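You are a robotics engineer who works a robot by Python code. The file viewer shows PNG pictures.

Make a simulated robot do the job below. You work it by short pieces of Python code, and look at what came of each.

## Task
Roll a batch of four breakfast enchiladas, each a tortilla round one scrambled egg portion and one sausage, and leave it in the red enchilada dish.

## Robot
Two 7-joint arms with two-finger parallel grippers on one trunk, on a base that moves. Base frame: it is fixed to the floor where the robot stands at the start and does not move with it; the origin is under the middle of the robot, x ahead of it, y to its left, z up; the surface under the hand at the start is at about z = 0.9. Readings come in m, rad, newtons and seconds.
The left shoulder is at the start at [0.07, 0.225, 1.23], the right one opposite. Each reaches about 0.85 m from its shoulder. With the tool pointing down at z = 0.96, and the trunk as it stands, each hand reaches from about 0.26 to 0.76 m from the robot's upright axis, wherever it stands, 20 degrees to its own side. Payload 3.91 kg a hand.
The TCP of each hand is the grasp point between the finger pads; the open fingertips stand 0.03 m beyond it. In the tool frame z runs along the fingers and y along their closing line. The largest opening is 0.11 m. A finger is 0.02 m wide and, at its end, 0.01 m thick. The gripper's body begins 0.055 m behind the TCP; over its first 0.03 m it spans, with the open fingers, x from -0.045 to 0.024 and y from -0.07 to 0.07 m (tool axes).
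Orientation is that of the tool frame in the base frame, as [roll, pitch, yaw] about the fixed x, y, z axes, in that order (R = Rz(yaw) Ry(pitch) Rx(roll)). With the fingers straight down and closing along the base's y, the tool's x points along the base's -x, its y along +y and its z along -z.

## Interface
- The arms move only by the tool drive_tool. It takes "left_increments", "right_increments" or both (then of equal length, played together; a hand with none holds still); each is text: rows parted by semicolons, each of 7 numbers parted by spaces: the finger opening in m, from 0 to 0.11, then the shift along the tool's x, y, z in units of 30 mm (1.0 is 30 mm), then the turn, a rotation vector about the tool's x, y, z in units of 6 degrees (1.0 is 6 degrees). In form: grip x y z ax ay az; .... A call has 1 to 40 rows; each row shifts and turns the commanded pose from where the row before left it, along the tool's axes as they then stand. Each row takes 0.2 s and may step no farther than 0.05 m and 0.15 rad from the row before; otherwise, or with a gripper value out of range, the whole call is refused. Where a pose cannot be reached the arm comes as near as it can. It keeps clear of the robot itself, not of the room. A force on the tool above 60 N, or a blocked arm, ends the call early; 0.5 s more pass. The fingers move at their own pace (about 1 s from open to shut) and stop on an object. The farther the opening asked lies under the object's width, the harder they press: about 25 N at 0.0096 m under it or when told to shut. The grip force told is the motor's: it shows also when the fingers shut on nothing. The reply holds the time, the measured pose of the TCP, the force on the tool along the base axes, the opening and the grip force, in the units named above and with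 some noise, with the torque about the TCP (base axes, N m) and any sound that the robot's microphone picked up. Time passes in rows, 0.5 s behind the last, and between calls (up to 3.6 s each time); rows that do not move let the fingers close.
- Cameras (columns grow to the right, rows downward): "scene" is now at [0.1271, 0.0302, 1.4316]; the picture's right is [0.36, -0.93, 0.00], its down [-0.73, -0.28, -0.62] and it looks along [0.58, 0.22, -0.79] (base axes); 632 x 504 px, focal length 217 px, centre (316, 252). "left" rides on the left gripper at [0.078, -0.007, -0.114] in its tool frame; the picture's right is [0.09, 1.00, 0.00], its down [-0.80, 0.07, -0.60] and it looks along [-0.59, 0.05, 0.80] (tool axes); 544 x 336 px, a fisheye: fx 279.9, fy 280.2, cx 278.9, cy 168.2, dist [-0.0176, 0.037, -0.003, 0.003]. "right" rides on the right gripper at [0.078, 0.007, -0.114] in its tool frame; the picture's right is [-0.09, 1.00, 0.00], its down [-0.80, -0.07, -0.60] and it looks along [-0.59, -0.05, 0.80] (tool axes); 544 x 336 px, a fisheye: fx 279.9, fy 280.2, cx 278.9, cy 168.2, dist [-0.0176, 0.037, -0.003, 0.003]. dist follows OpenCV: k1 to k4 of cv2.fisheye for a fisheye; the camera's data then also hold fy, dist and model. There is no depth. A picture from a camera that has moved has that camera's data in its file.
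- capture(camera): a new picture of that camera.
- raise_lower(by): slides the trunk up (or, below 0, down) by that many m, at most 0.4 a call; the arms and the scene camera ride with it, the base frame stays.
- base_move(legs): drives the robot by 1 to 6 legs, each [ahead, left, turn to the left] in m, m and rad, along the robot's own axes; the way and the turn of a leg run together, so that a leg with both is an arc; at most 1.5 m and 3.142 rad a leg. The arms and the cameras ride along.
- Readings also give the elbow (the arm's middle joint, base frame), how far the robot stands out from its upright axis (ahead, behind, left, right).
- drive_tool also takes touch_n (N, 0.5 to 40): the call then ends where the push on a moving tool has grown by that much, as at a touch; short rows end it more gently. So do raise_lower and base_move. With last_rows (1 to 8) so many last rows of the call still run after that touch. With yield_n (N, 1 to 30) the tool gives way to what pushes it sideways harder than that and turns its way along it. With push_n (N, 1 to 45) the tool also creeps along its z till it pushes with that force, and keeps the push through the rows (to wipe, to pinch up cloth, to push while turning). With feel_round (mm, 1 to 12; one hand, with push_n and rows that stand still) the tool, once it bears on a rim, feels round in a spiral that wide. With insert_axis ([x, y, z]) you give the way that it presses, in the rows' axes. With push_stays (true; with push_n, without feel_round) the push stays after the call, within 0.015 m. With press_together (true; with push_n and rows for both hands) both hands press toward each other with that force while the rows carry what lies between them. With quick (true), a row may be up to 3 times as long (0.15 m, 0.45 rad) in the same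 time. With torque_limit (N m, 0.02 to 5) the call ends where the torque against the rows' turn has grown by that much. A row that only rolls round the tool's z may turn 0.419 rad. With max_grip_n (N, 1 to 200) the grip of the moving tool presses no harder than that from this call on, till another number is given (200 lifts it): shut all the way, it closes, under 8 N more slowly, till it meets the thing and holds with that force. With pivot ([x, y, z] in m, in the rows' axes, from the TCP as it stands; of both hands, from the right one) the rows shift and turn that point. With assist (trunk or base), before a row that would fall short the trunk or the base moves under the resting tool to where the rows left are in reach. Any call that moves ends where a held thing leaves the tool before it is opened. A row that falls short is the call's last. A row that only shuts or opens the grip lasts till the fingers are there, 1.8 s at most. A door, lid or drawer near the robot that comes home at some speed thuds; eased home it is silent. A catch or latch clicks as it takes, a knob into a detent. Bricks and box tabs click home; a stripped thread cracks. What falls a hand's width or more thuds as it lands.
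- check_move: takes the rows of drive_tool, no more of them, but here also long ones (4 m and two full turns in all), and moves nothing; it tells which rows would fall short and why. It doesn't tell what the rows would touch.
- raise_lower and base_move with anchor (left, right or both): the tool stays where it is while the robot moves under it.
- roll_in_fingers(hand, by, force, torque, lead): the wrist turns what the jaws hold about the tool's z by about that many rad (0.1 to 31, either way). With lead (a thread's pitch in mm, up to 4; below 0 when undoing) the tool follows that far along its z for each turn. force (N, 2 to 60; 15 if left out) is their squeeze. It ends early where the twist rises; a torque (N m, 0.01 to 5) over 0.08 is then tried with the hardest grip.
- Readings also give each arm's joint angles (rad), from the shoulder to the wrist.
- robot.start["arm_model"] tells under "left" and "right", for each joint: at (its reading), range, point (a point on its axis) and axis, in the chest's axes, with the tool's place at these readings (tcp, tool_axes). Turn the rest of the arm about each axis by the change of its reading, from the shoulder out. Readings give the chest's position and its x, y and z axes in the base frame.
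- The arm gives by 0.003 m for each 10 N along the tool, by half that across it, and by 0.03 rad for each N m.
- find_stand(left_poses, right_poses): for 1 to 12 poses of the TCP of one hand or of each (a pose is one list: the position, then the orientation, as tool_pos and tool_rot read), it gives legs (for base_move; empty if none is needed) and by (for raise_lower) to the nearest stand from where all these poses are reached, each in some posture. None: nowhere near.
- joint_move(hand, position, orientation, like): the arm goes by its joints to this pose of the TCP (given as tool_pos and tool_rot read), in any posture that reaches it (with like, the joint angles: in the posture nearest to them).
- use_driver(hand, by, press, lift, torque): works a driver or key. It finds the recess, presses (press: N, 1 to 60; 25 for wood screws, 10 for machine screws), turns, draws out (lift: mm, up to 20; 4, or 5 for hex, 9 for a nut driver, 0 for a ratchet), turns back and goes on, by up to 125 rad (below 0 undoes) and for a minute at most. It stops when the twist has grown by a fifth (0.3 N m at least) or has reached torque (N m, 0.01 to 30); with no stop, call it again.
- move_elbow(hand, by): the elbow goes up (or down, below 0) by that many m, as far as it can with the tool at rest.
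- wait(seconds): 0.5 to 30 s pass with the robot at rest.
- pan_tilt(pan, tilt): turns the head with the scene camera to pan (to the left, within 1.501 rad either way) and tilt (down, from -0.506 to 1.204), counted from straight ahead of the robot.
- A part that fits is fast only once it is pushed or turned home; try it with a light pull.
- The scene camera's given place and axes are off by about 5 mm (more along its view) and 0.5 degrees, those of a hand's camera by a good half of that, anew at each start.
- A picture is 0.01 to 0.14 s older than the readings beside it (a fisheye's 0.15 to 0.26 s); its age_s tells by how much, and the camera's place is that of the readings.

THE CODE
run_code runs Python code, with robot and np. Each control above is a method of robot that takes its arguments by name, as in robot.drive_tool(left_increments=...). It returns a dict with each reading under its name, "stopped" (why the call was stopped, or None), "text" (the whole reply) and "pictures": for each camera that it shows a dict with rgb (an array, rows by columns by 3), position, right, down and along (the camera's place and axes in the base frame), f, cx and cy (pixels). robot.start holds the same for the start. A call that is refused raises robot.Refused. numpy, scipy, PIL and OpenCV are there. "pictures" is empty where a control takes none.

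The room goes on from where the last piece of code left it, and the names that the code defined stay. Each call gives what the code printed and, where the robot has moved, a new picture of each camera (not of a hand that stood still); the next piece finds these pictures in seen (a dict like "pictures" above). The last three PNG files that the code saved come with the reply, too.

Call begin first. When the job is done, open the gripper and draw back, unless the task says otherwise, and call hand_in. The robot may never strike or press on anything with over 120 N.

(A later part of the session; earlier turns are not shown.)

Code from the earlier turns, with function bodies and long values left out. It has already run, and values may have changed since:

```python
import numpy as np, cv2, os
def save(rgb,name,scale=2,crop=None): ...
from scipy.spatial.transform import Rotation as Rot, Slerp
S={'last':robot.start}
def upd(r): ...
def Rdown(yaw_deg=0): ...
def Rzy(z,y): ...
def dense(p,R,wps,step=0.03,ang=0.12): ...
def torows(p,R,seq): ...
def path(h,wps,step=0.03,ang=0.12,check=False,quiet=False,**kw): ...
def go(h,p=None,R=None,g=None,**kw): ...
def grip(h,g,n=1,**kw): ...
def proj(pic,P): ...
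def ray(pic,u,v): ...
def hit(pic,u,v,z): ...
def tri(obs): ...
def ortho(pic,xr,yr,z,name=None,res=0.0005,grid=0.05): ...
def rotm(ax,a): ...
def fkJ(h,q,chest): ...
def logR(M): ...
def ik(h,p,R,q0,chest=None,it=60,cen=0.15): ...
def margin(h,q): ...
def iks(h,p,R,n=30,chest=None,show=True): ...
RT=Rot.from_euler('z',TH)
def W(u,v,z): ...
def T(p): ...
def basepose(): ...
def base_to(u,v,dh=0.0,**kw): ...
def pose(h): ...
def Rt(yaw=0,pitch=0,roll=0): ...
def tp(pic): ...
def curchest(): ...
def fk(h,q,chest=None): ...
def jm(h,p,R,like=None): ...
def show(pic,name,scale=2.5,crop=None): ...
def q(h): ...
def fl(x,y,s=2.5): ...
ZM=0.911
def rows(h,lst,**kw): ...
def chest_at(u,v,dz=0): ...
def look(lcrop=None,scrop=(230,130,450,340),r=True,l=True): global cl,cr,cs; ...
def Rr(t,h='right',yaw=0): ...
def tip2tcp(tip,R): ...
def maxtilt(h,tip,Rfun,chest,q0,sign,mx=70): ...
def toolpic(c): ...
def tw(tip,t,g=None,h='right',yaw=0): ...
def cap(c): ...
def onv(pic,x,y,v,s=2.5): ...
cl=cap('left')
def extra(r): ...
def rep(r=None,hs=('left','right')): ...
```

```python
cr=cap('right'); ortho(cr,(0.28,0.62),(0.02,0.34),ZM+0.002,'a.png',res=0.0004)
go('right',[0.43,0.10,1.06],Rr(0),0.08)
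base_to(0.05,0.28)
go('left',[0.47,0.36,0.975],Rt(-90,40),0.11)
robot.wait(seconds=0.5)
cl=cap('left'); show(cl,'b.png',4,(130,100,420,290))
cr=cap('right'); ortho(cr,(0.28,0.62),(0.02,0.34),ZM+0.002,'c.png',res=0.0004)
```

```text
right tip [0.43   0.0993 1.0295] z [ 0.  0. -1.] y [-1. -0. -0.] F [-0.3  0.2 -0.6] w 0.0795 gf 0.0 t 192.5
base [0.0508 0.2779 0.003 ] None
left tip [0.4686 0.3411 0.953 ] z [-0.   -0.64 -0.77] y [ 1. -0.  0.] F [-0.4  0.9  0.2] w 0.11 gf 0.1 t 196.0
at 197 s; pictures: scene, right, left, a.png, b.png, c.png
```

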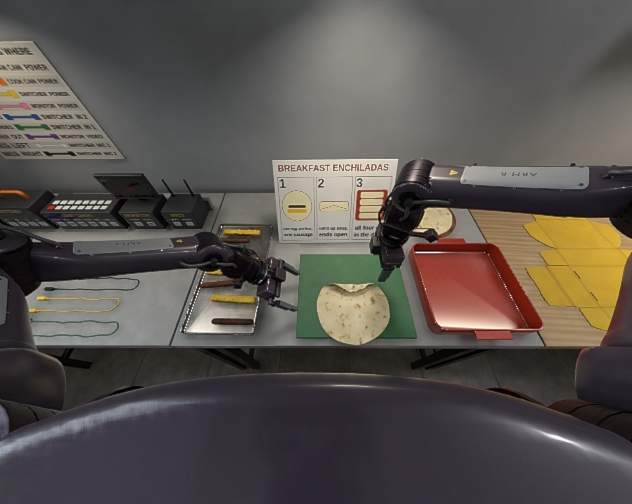

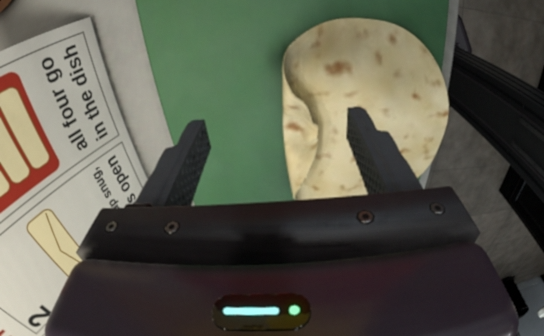

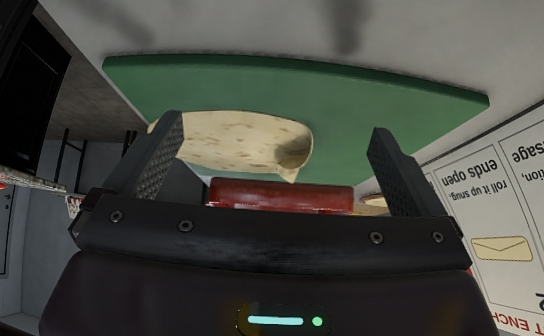

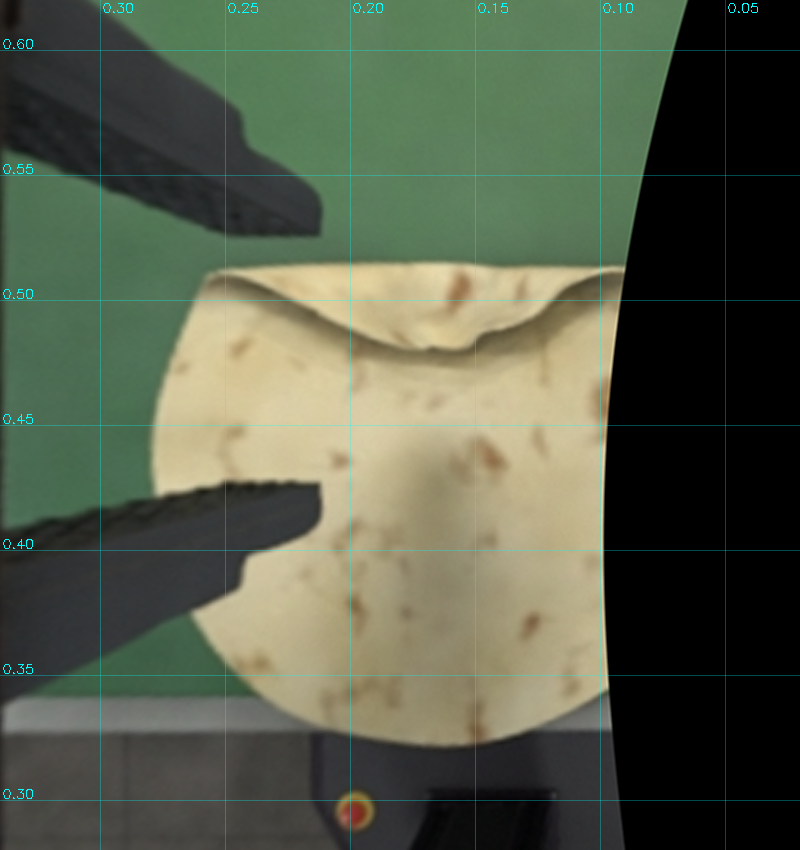

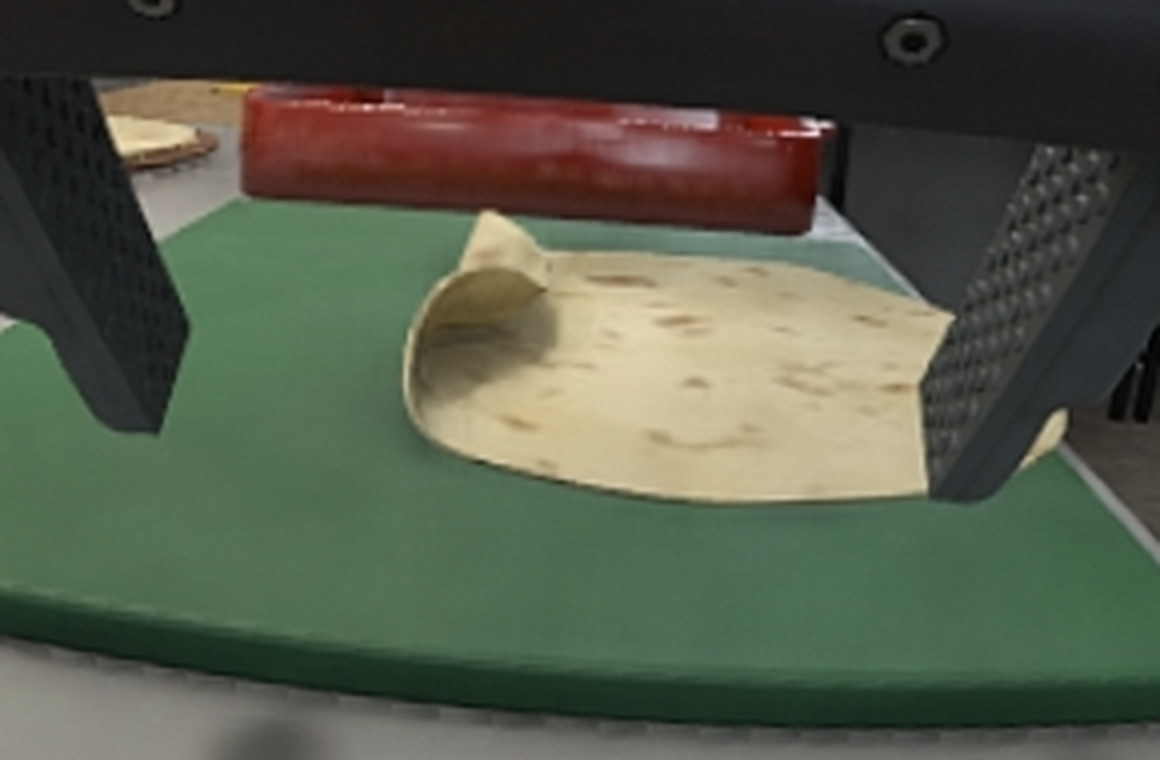

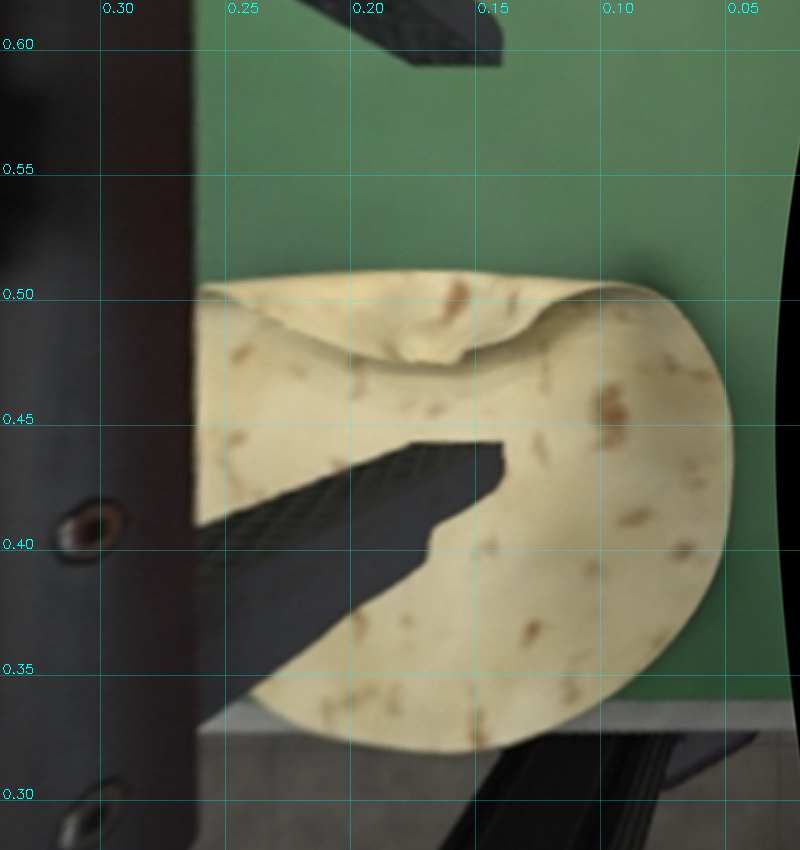

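```python
print(onv(cl,266.75,172.5,0.17,1), onv(cl,130+405/4,100+380/4,0.25,1))
go('right',[0.50,0.03,1.06],Rr(0),0.08)
path('left',[([0.47,0.42,1.04],Rt(-90,20)),([0.44,0.56,1.05],Rt(-90,0),0.06)])
robot.wait(seconds=0.5); f1=cap('left')
go('left',[0.50,0.61,1.02],Rt(-90,0),0.06); robot.wait(seconds=0.5); f2=cap('left')
ortho(f1,(0.34,0.80),(0.44,0.70),0.915,'a.png',res=0.0005)
ortho(f2,(0.34,0.80),(0.44,0.70),0.915,'b.png',res=0.0005)
show(f2,'c.png')
```

```text
[0.4779 0.17   0.9278] [0.5063 0.25   0.9251]
right tip [0.5018 0.0325 1.0305] z [ 0.  0. -1.] y [-1. -0. -0.] F [0.3 0.3 0. ] w 0.0795 gf 0.0 t 198.3
left tip [0.4408 0.5599 1.0193] z [-0.  0. -1.] y [ 1.  0. -0.] F [-0.7 -0.8  0.1] w 0.0603 gf 0.1 t 200.5
left tip [0.4993 0.6113 0.9899] z [-0. -0. -1.] y [ 1.  0. -0.] F [ 0.2 -0.5 -0.5] w 0.0603 gf 0.0 t 202.1
at 203 s; pictures: scene, right, left, a.png, b.png, c.png
```

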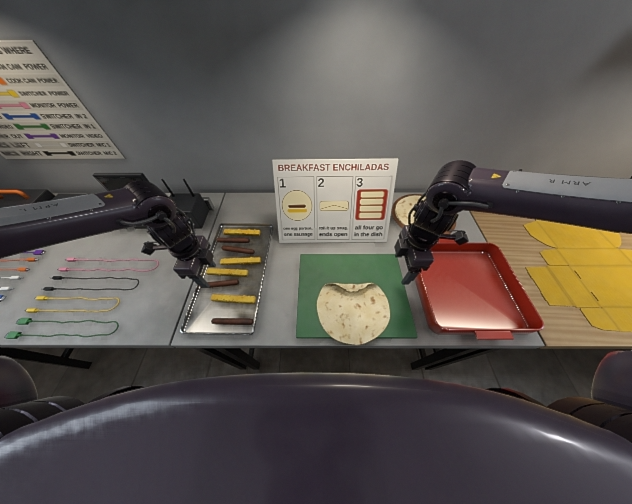

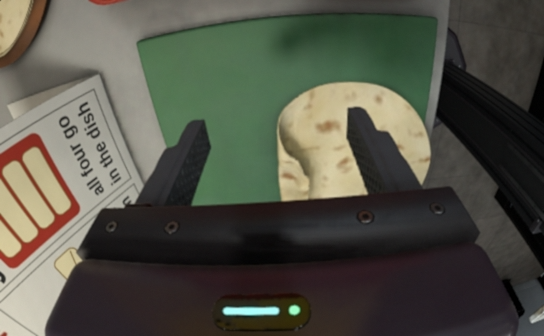

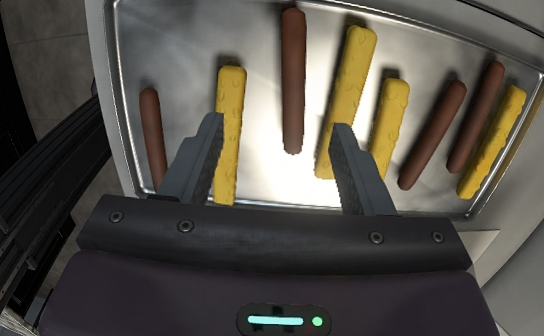

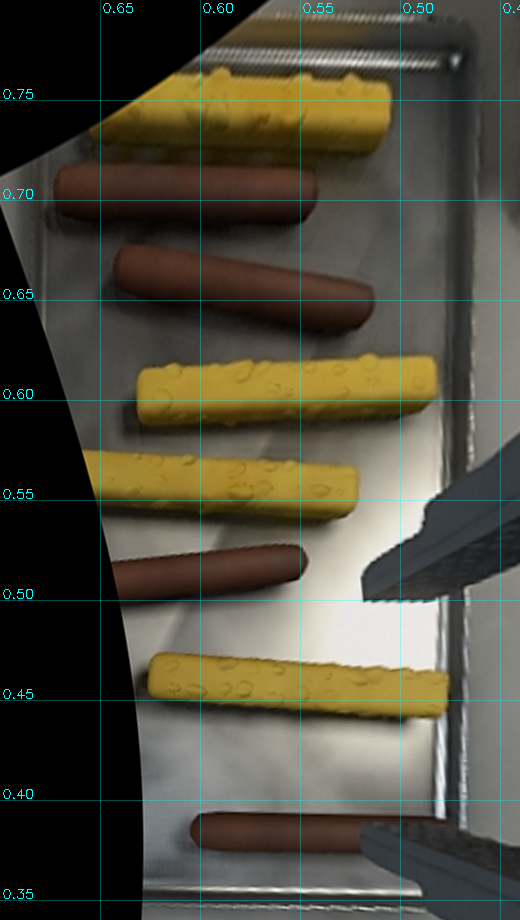

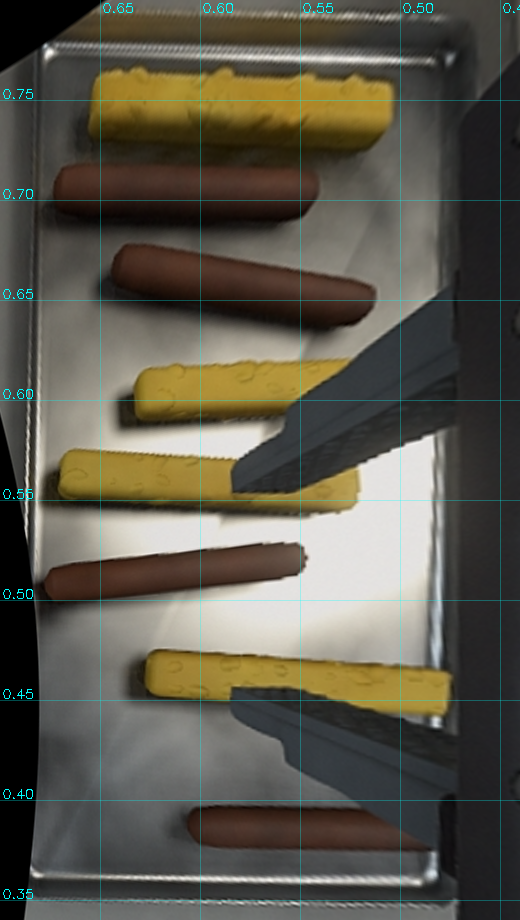

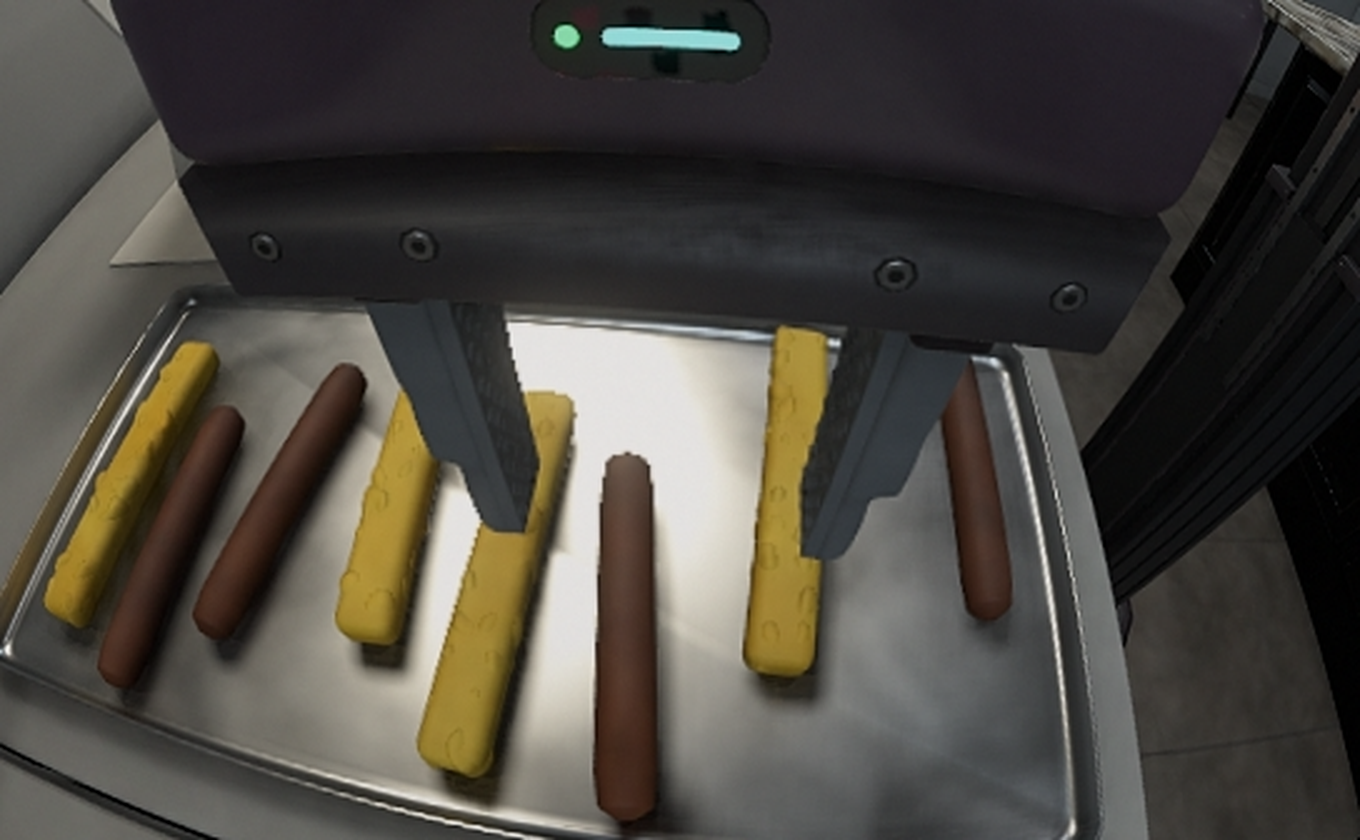

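```python
IT={'S1':(0.385,0.540,0.0),'E1':(0.458,0.551,0.066),'S2':(0.5145,0.6125,-0.10),'E2':(0.5595,0.596,0.06),'E3':(0.606,0.557,-0.05),'S3':(0.658,0.579,0.137),'S4':(0.704,0.607,0.0),'E4':(0.745,0.58,0.025)}
def twl(tip,t=0,g=None,yaw=0): return tw(tip,t,g,'left',yaw)
u,v,s=IT['S1']; yaw=-np.degrees(np.arctan(s))
path('left',[twl([u,v,0.96],0,0.04,yaw)],max_grip_n=20)
path('left',[twl([u,v,0.925],0,0.04,yaw)],step=0.01)
r=path('left',[twl([u,v,0.899],0,0.04,yaw)],step=0.002,touch_n=2.0)
cl=cap('left'); show(cl,'a.png')
```

```text
left tip [0.3842 0.5393 0.9597] z [-0.  0. -1.] y [ 1. -0. -0.] F [ 0.2 -0.9  0. ] w 0.0403 gf 0.0 t 204.1
left tip [0.3844 0.5387 0.9267] z [-0.  0. -1.] y [ 1. -0. -0.] F [-0.1  0.2 -0.3] w 0.0403 gf 0.1 t 205.5
left tip [0.3851 0.5416 0.9044] z [-0.   -0.01 -1.  ] y [ 1.  0. -0.] F [-0.1  0.6 -0.8] w 0.0403 gf 0.1 t 208.7
   >> stopped in row 13 (left hand): the force on the tool changed by as much as was asked; the commanded pose now lies on the row's line, as far along as the tool got
at 209 s; pictures: scene, left, a.png
```

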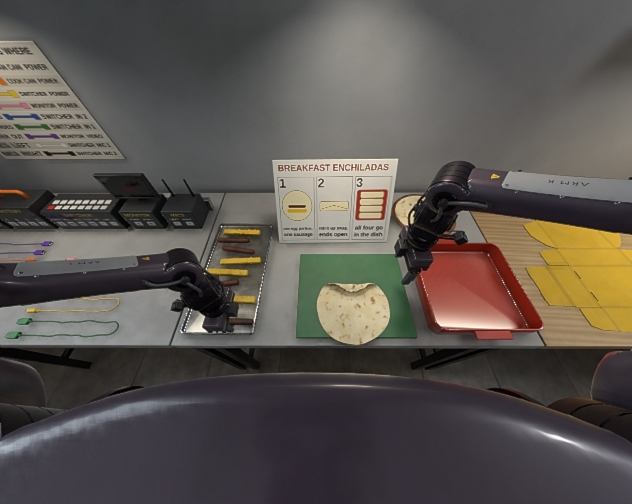

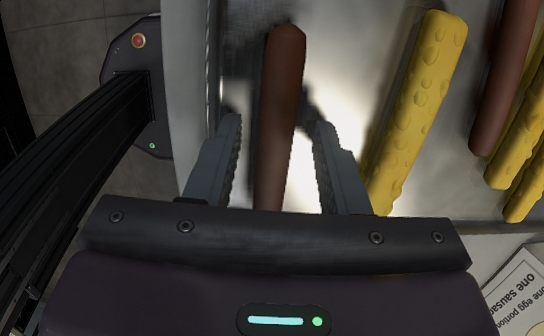

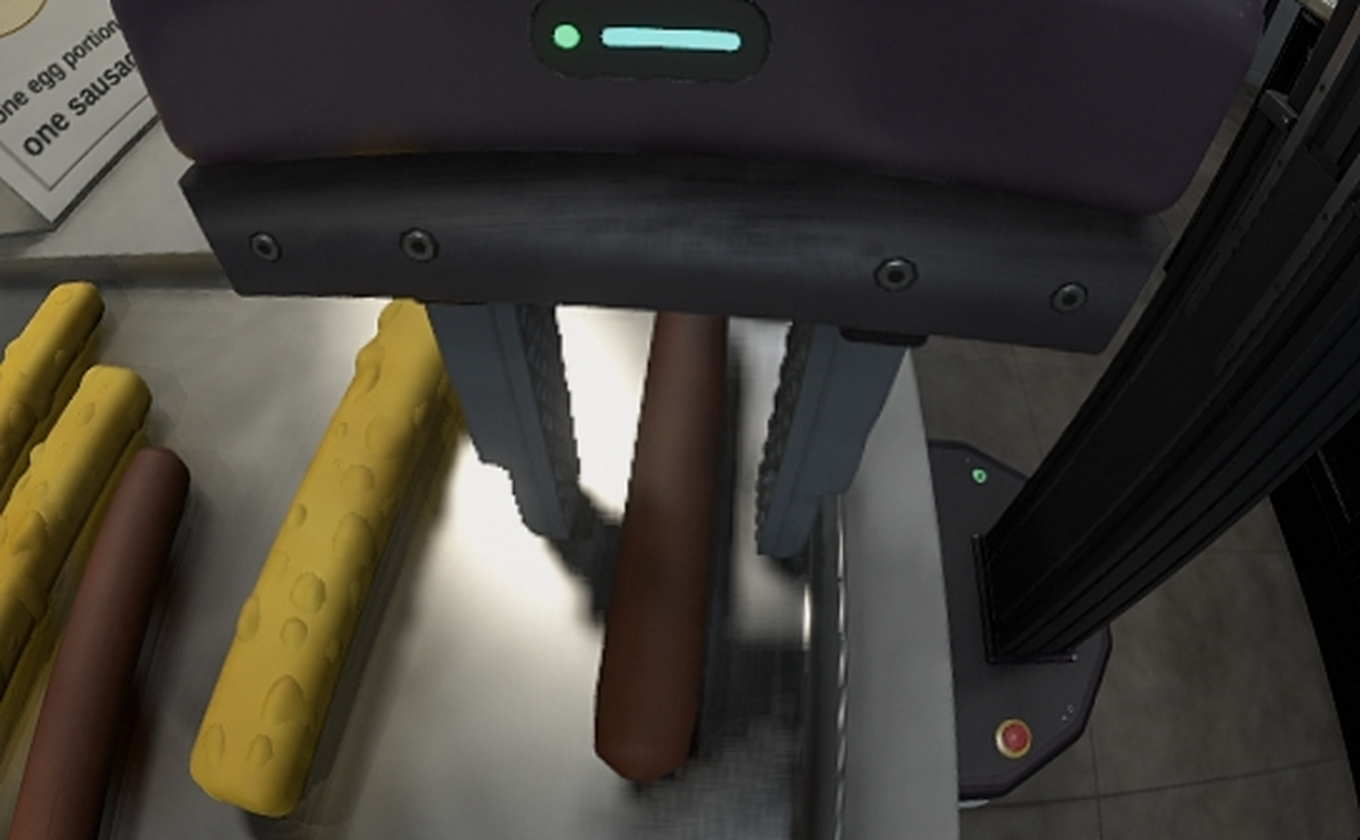

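```python
path('left',[twl([0.385,0.540,0.9055],0,0.026)])
grip('left',0.0,1,max_grip_n=5)
path('left',[twl([0.385,0.540,0.96])],step=0.015)
path('left',[twl([0.42,0.40,0.975]),twl([0.449,0.165,0.965])],step=0.03)
path('left',[twl([0.449,0.165,0.925])],step=0.01)
cl=cap('left'); show(cl,'a.png'); cr=cap('right'); show(cr,'b.png')
```

```text
left tip [0.3849 0.5392 0.9044] z [-0.  0. -1.] y [ 1.  0. -0.] F [-0.2 -0.3 -0.3] w 0.0263 gf 0.0 t 209.4
left tip [0.3843 0.5388 0.9045] z [ 0.  0. -1.] y [1. 0. 0.] F [-0.1 -0.3  0.1] w 0.0188 gf 3.5 t 210.4
left tip [0.3851 0.5402 0.9603] z [ 0.  0. -1.] y [1. 0. 0.] F [-0.2 -0.3  0.6] w 0.0188 gf 4.5 t 211.7
left tip [0.4494 0.1641 0.9641] z [-0.01  0.   -1.  ] y [ 1.    0.   -0.01] F [-1.  -0.5 -0.4] w 0.0188 gf 3.5 t 214.9
left tip [0.4489 0.164  0.9246] z [ 0.  0. -1.] y [ 1.   -0.01  0.  ] F [-0.7 -0.1 -0.4] w 0.0188 gf 4.1 t 216.6
at 217 s; pictures: scene, left, a.png, b.png
```

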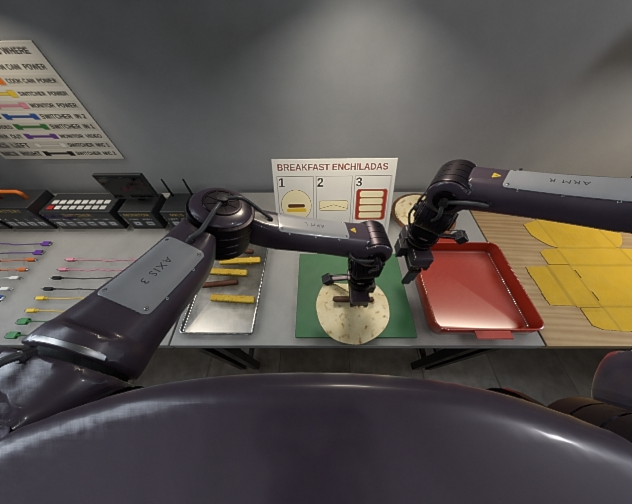

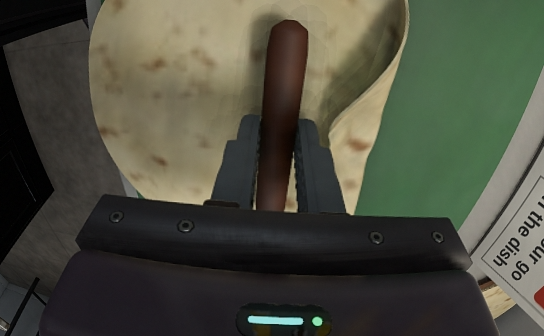

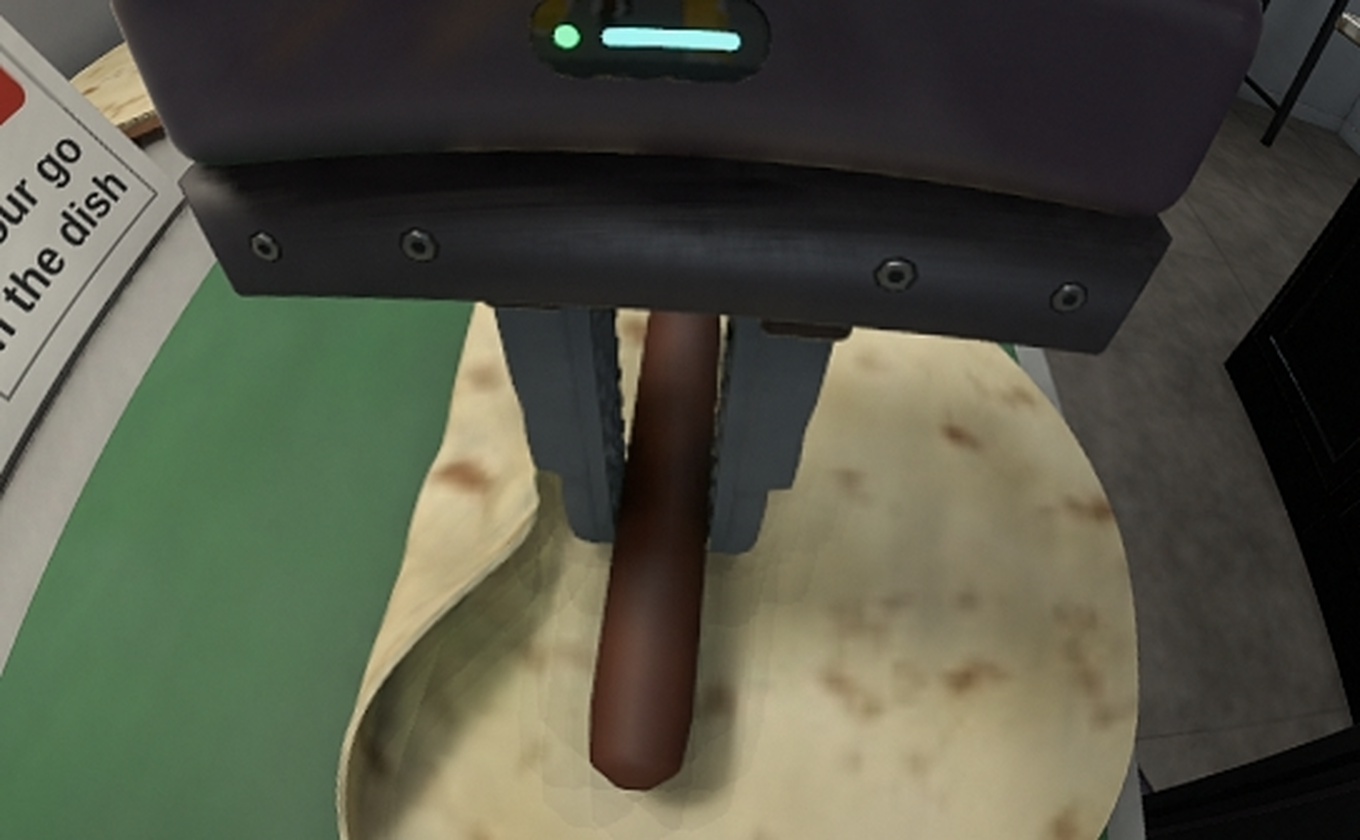

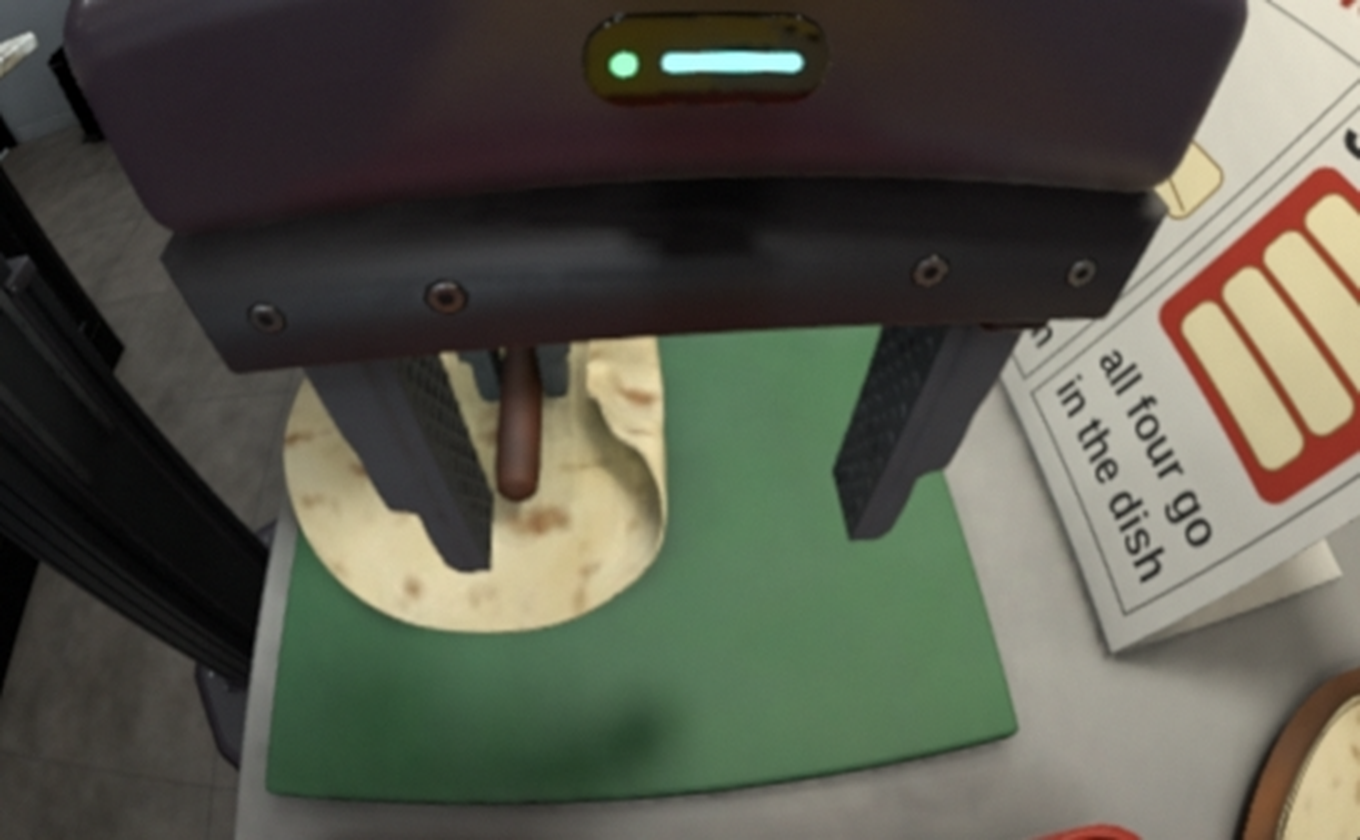

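```python
r=path('left',[twl([0.451,0.165,0.914])],step=0.002,touch_n=2.0)
grip('left',0.027,2)
p,R=pose('left')
go('left',p+[0,0,0.045],None,0.027,step=0.012)
u,v,s=IT['E1']; yaw=-np.degrees(np.arctan(s))
path('left',[twl([0.45,0.40,0.975],0,0.044),twl([u,v,0.96],0,0.044,yaw)],max_grip_n=20)
path('left',[twl([u,v,0.925],0,0.044,yaw)],step=0.012)
cl=cap('left'); show(cl,'a.png'); cr=cap('right'); show(cr,'b.png')
```

```text
left tip [0.4517 0.1659 0.9154] z [-0.   -0.01 -1.  ] y [ 1.  0. -0.] F [-0.2 -0.6  1.2] w 0.0192 gf 4.0 t 218.2
left tip [0.4507 0.1656 0.9139] z [-0. -0. -1.] y [ 1.  0. -0.] F [ 0.2 -0.2  0.7] w 0.0271 gf 0.1 t 219.2
left tip [0.4515 0.1658 0.96  ] z [-0.   -0.01 -1.  ] y [ 1.  0. -0.] F [ 0.2 -0.   0.1] w 0.0269 gf 0.0 t 220.4
left tip [0.4588 0.5503 0.9597] z [ 0. -0. -1.] y [ 1.   -0.07  0.  ] F [ 0.1  0.2 -0.5] w 0.0441 gf 0.1 t 224.4
left tip [0.4577 0.5511 0.9252] z [ 0. -0. -1.] y [ 1.   -0.07  0.  ] F [0.4 0.4 0.5] w 0.0441 gf 0.1 t 225.2
at 225 s; pictures: scene, left, a.png, b.png
```

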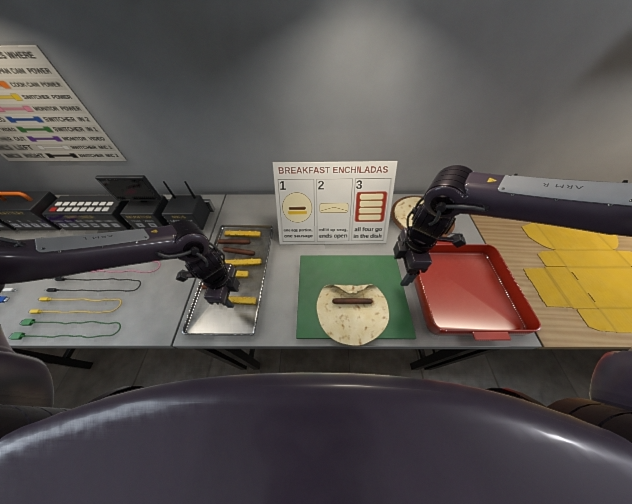

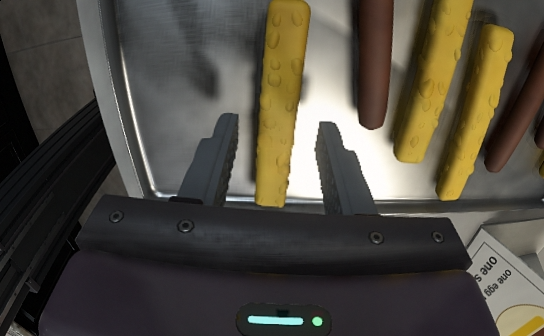

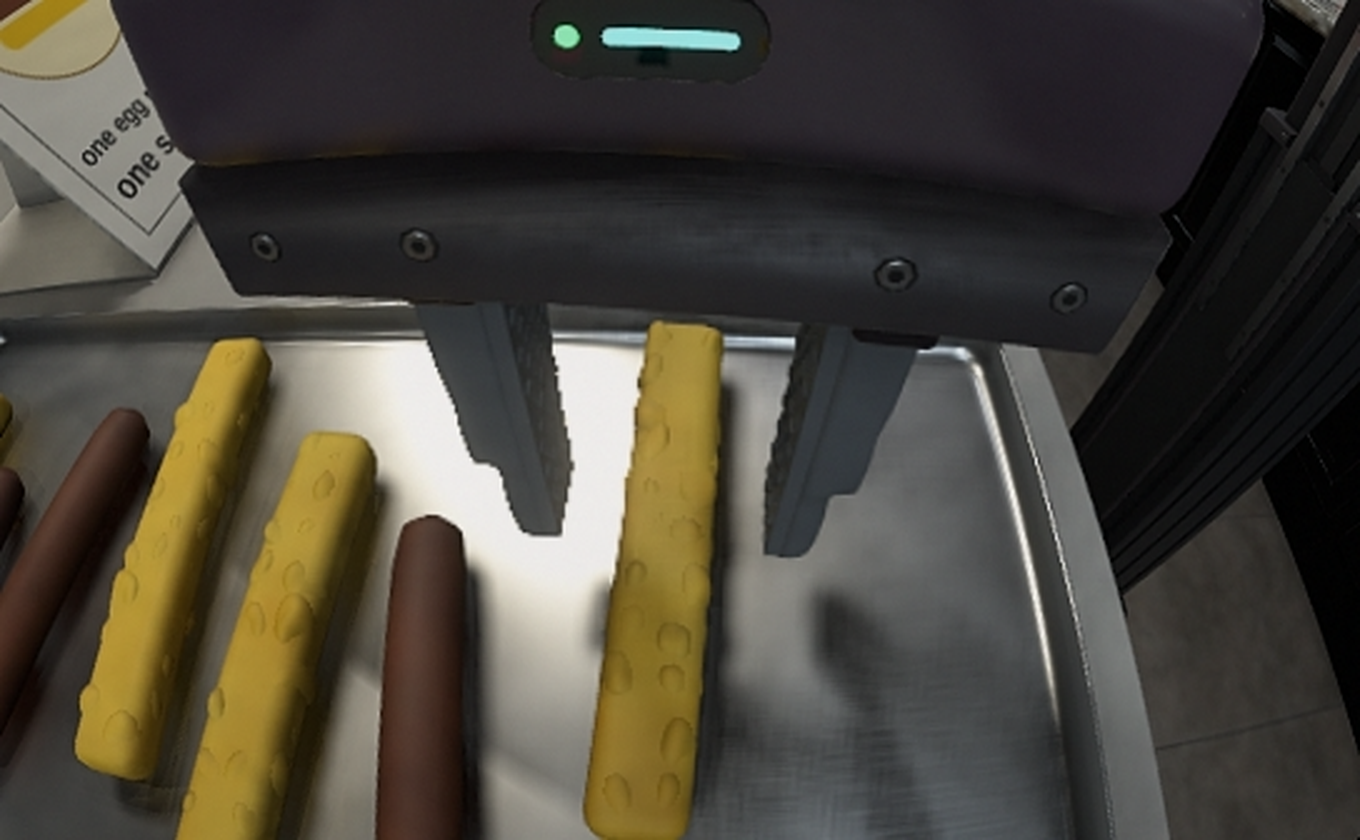

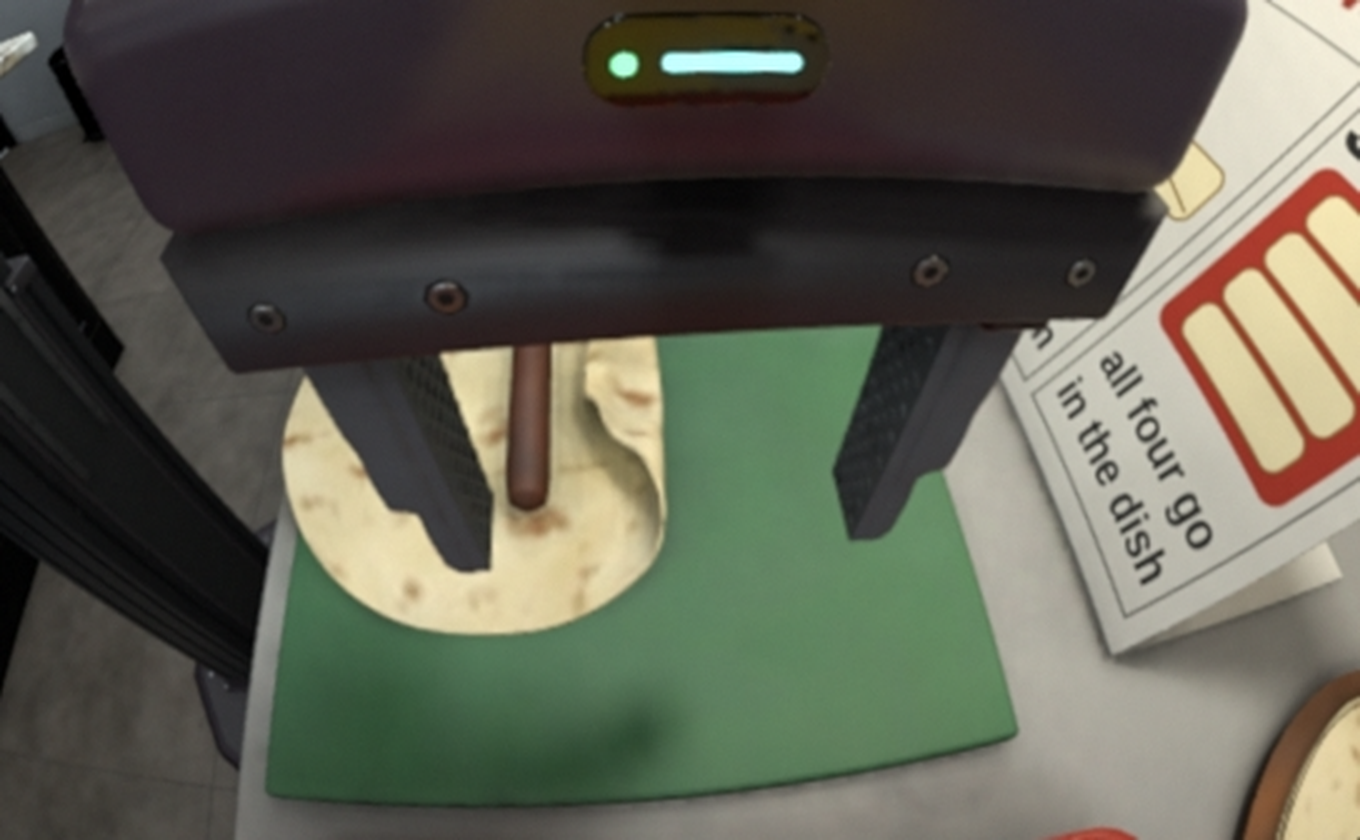

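```python
path('left',[twl([u,v,0.9055],0,0.044,yaw),twl([u,v,0.9055],0,0.032,yaw)],step=0.007)
grip('left',0.0,1,max_grip_n=4)
path('left',[twl([u,v,0.96],0,None,yaw)],step=0.015)
path('left',[twl([0.43,0.40,0.975]),twl([0.411,0.165,0.965])],step=0.03)
path('left',[twl([0.411,0.165,0.925])],step=0.01)
cl=cap('left'); show(cl,'a.png'); cr=cap('right'); show(cr,'b.png')
```

```text
left tip [0.4581 0.5519 0.9035] z [-0. -0. -1.] y [ 1.   -0.07 -0.  ] F [-0.4 -0.5 -0.7] w 0.0315 gf 0.0 t 226.9
left tip [0.4577 0.5522 0.9033] z [-0. -0. -1.] y [ 1.   -0.06 -0.  ] F [-0.4  0.2 -0. ] w 0.0268 gf 2.9 t 227.7
left tip [0.4573 0.5508 0.9628] z [-0.  0. -1.] y [ 1.   -0.07 -0.  ] F [ 0.3  0.3 -0.3] w 0.0269 gf 2.8 t 229.0
left tip [0.4118 0.1638 0.964 ] z [-0.01 -0.   -1.  ] y [ 1.   -0.   -0.01] F [ 0.3 -0.5 -0.5] w 0.0269 gf 2.2 t 232.9
left tip [0.4108 0.1647 0.9228] z [ 0.  0. -1.] y [1.   0.01 0.  ] F [-0.4  0.6 -0.1] w 0.0269 gf 3.4 t 234.1
at 234 s; pictures: scene, left, a.png, b.png
```

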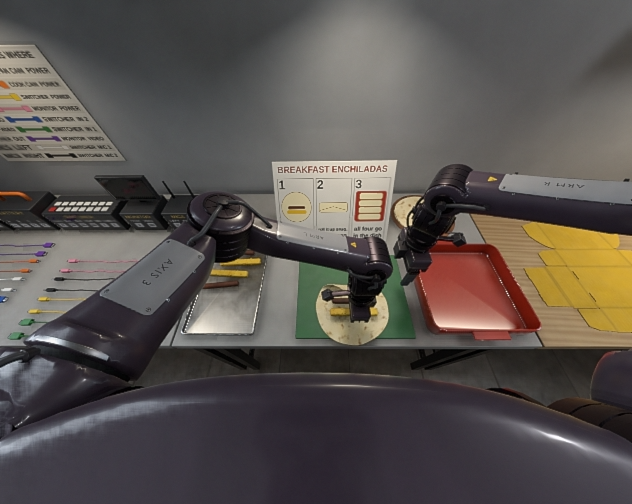

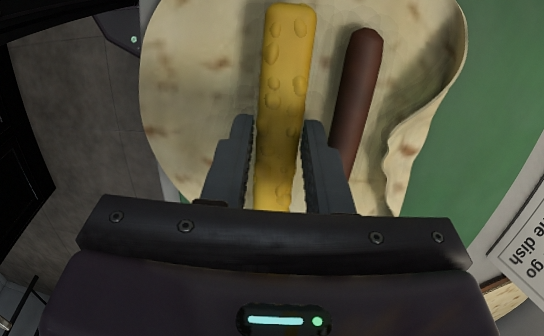

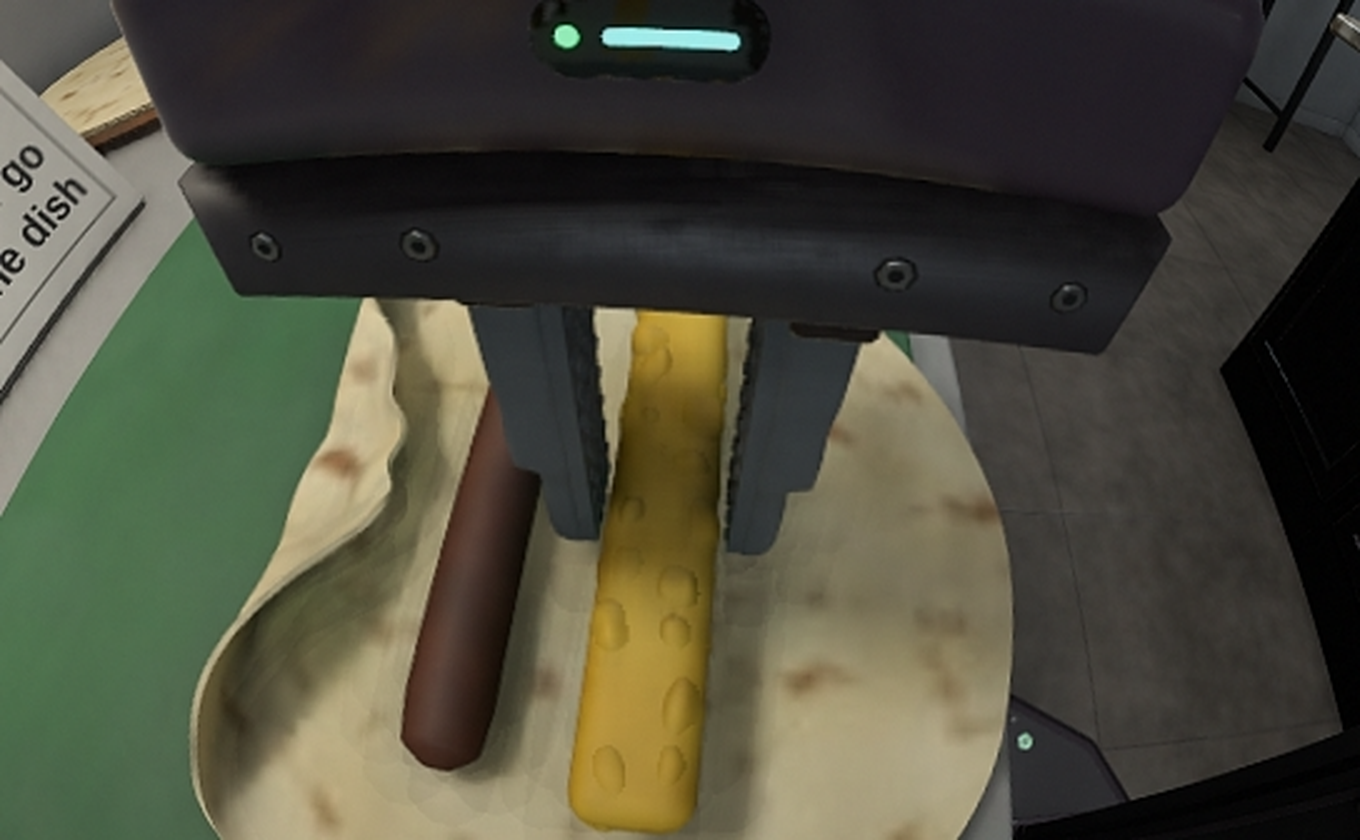

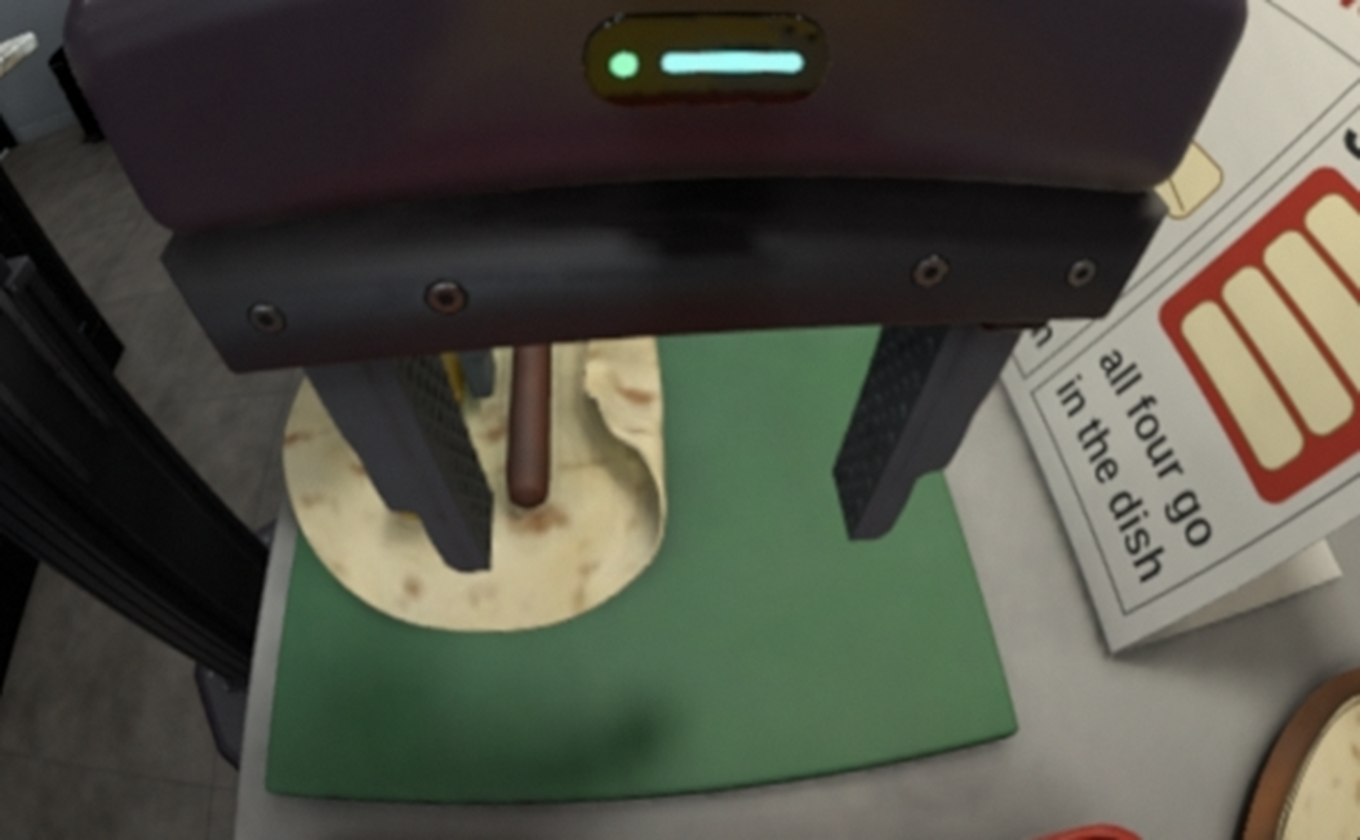

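```python
path('left',[twl([0.411,0.165,0.916]),twl([0.430,0.165,0.9155]),twl([0.430,0.165,0.9135])],step=0.004)
grip('left',0.034,2)
p,R=pose('left')
go('left',p+[0,0,0.04],None,0.034,step=0.012)
path('left',[twl([0.464,0.165,0.955],0,0.11)],max_grip_n=20)
grip('left',0.11)
go('right',[0.47,0.01,1.02],Rt(90,22),0.11)
cl=cap('left'); show(cl,'a.png'); cr=cap('right'); show(cr,'b.png'); ortho(cl,(0.28,0.62),(0.02,0.34),ZM+0.012,'c.png',res=0.0004);
```

```text
left tip [0.4285 0.1652 0.913 ] z [ 0.  0. -1.] y [ 1. -0.  0.] F [-0.5  0.2 -0.3] w 0.0269 gf 2.7 t 236.2
left tip [0.4287 0.165  0.9132] z [ 0.  0. -1.] y [ 1. -0.  0.] F [ 0.2 -0.  -0.2] w 0.0337 gf 0.1 t 236.9
left tip [0.431  0.1663 0.9541] z [ 0.  0. -1.] y [ 1. -0.  0.] F [ 0.3 -0.8  0.4] w 0.0337 gf 0.1 t 238.1
left tip [0.4634 0.1656 0.9557] z [-0.01 -0.   -1.  ] y [ 1.   -0.   -0.01] F [ 0.9 -0.2 -0.4] w 0.11 gf 0.0 t 239.1
left tip [0.4633 0.1654 0.9555] z [-0.01 -0.   -1.  ] y [ 1.   -0.   -0.01] F [-0.1  0.4 -0.1] w 0.11 gf 0.0 t 239.6
right tip [0.4684 0.0223 0.9935] z [-0.    0.37 -0.93] y [-1. -0. -0.] F [-0.2  0.2  0.9] w 0.1096 gf 0.1 t 241.3
at 241 s; pictures: scene, right, left, a.png, b.png, c.png
```

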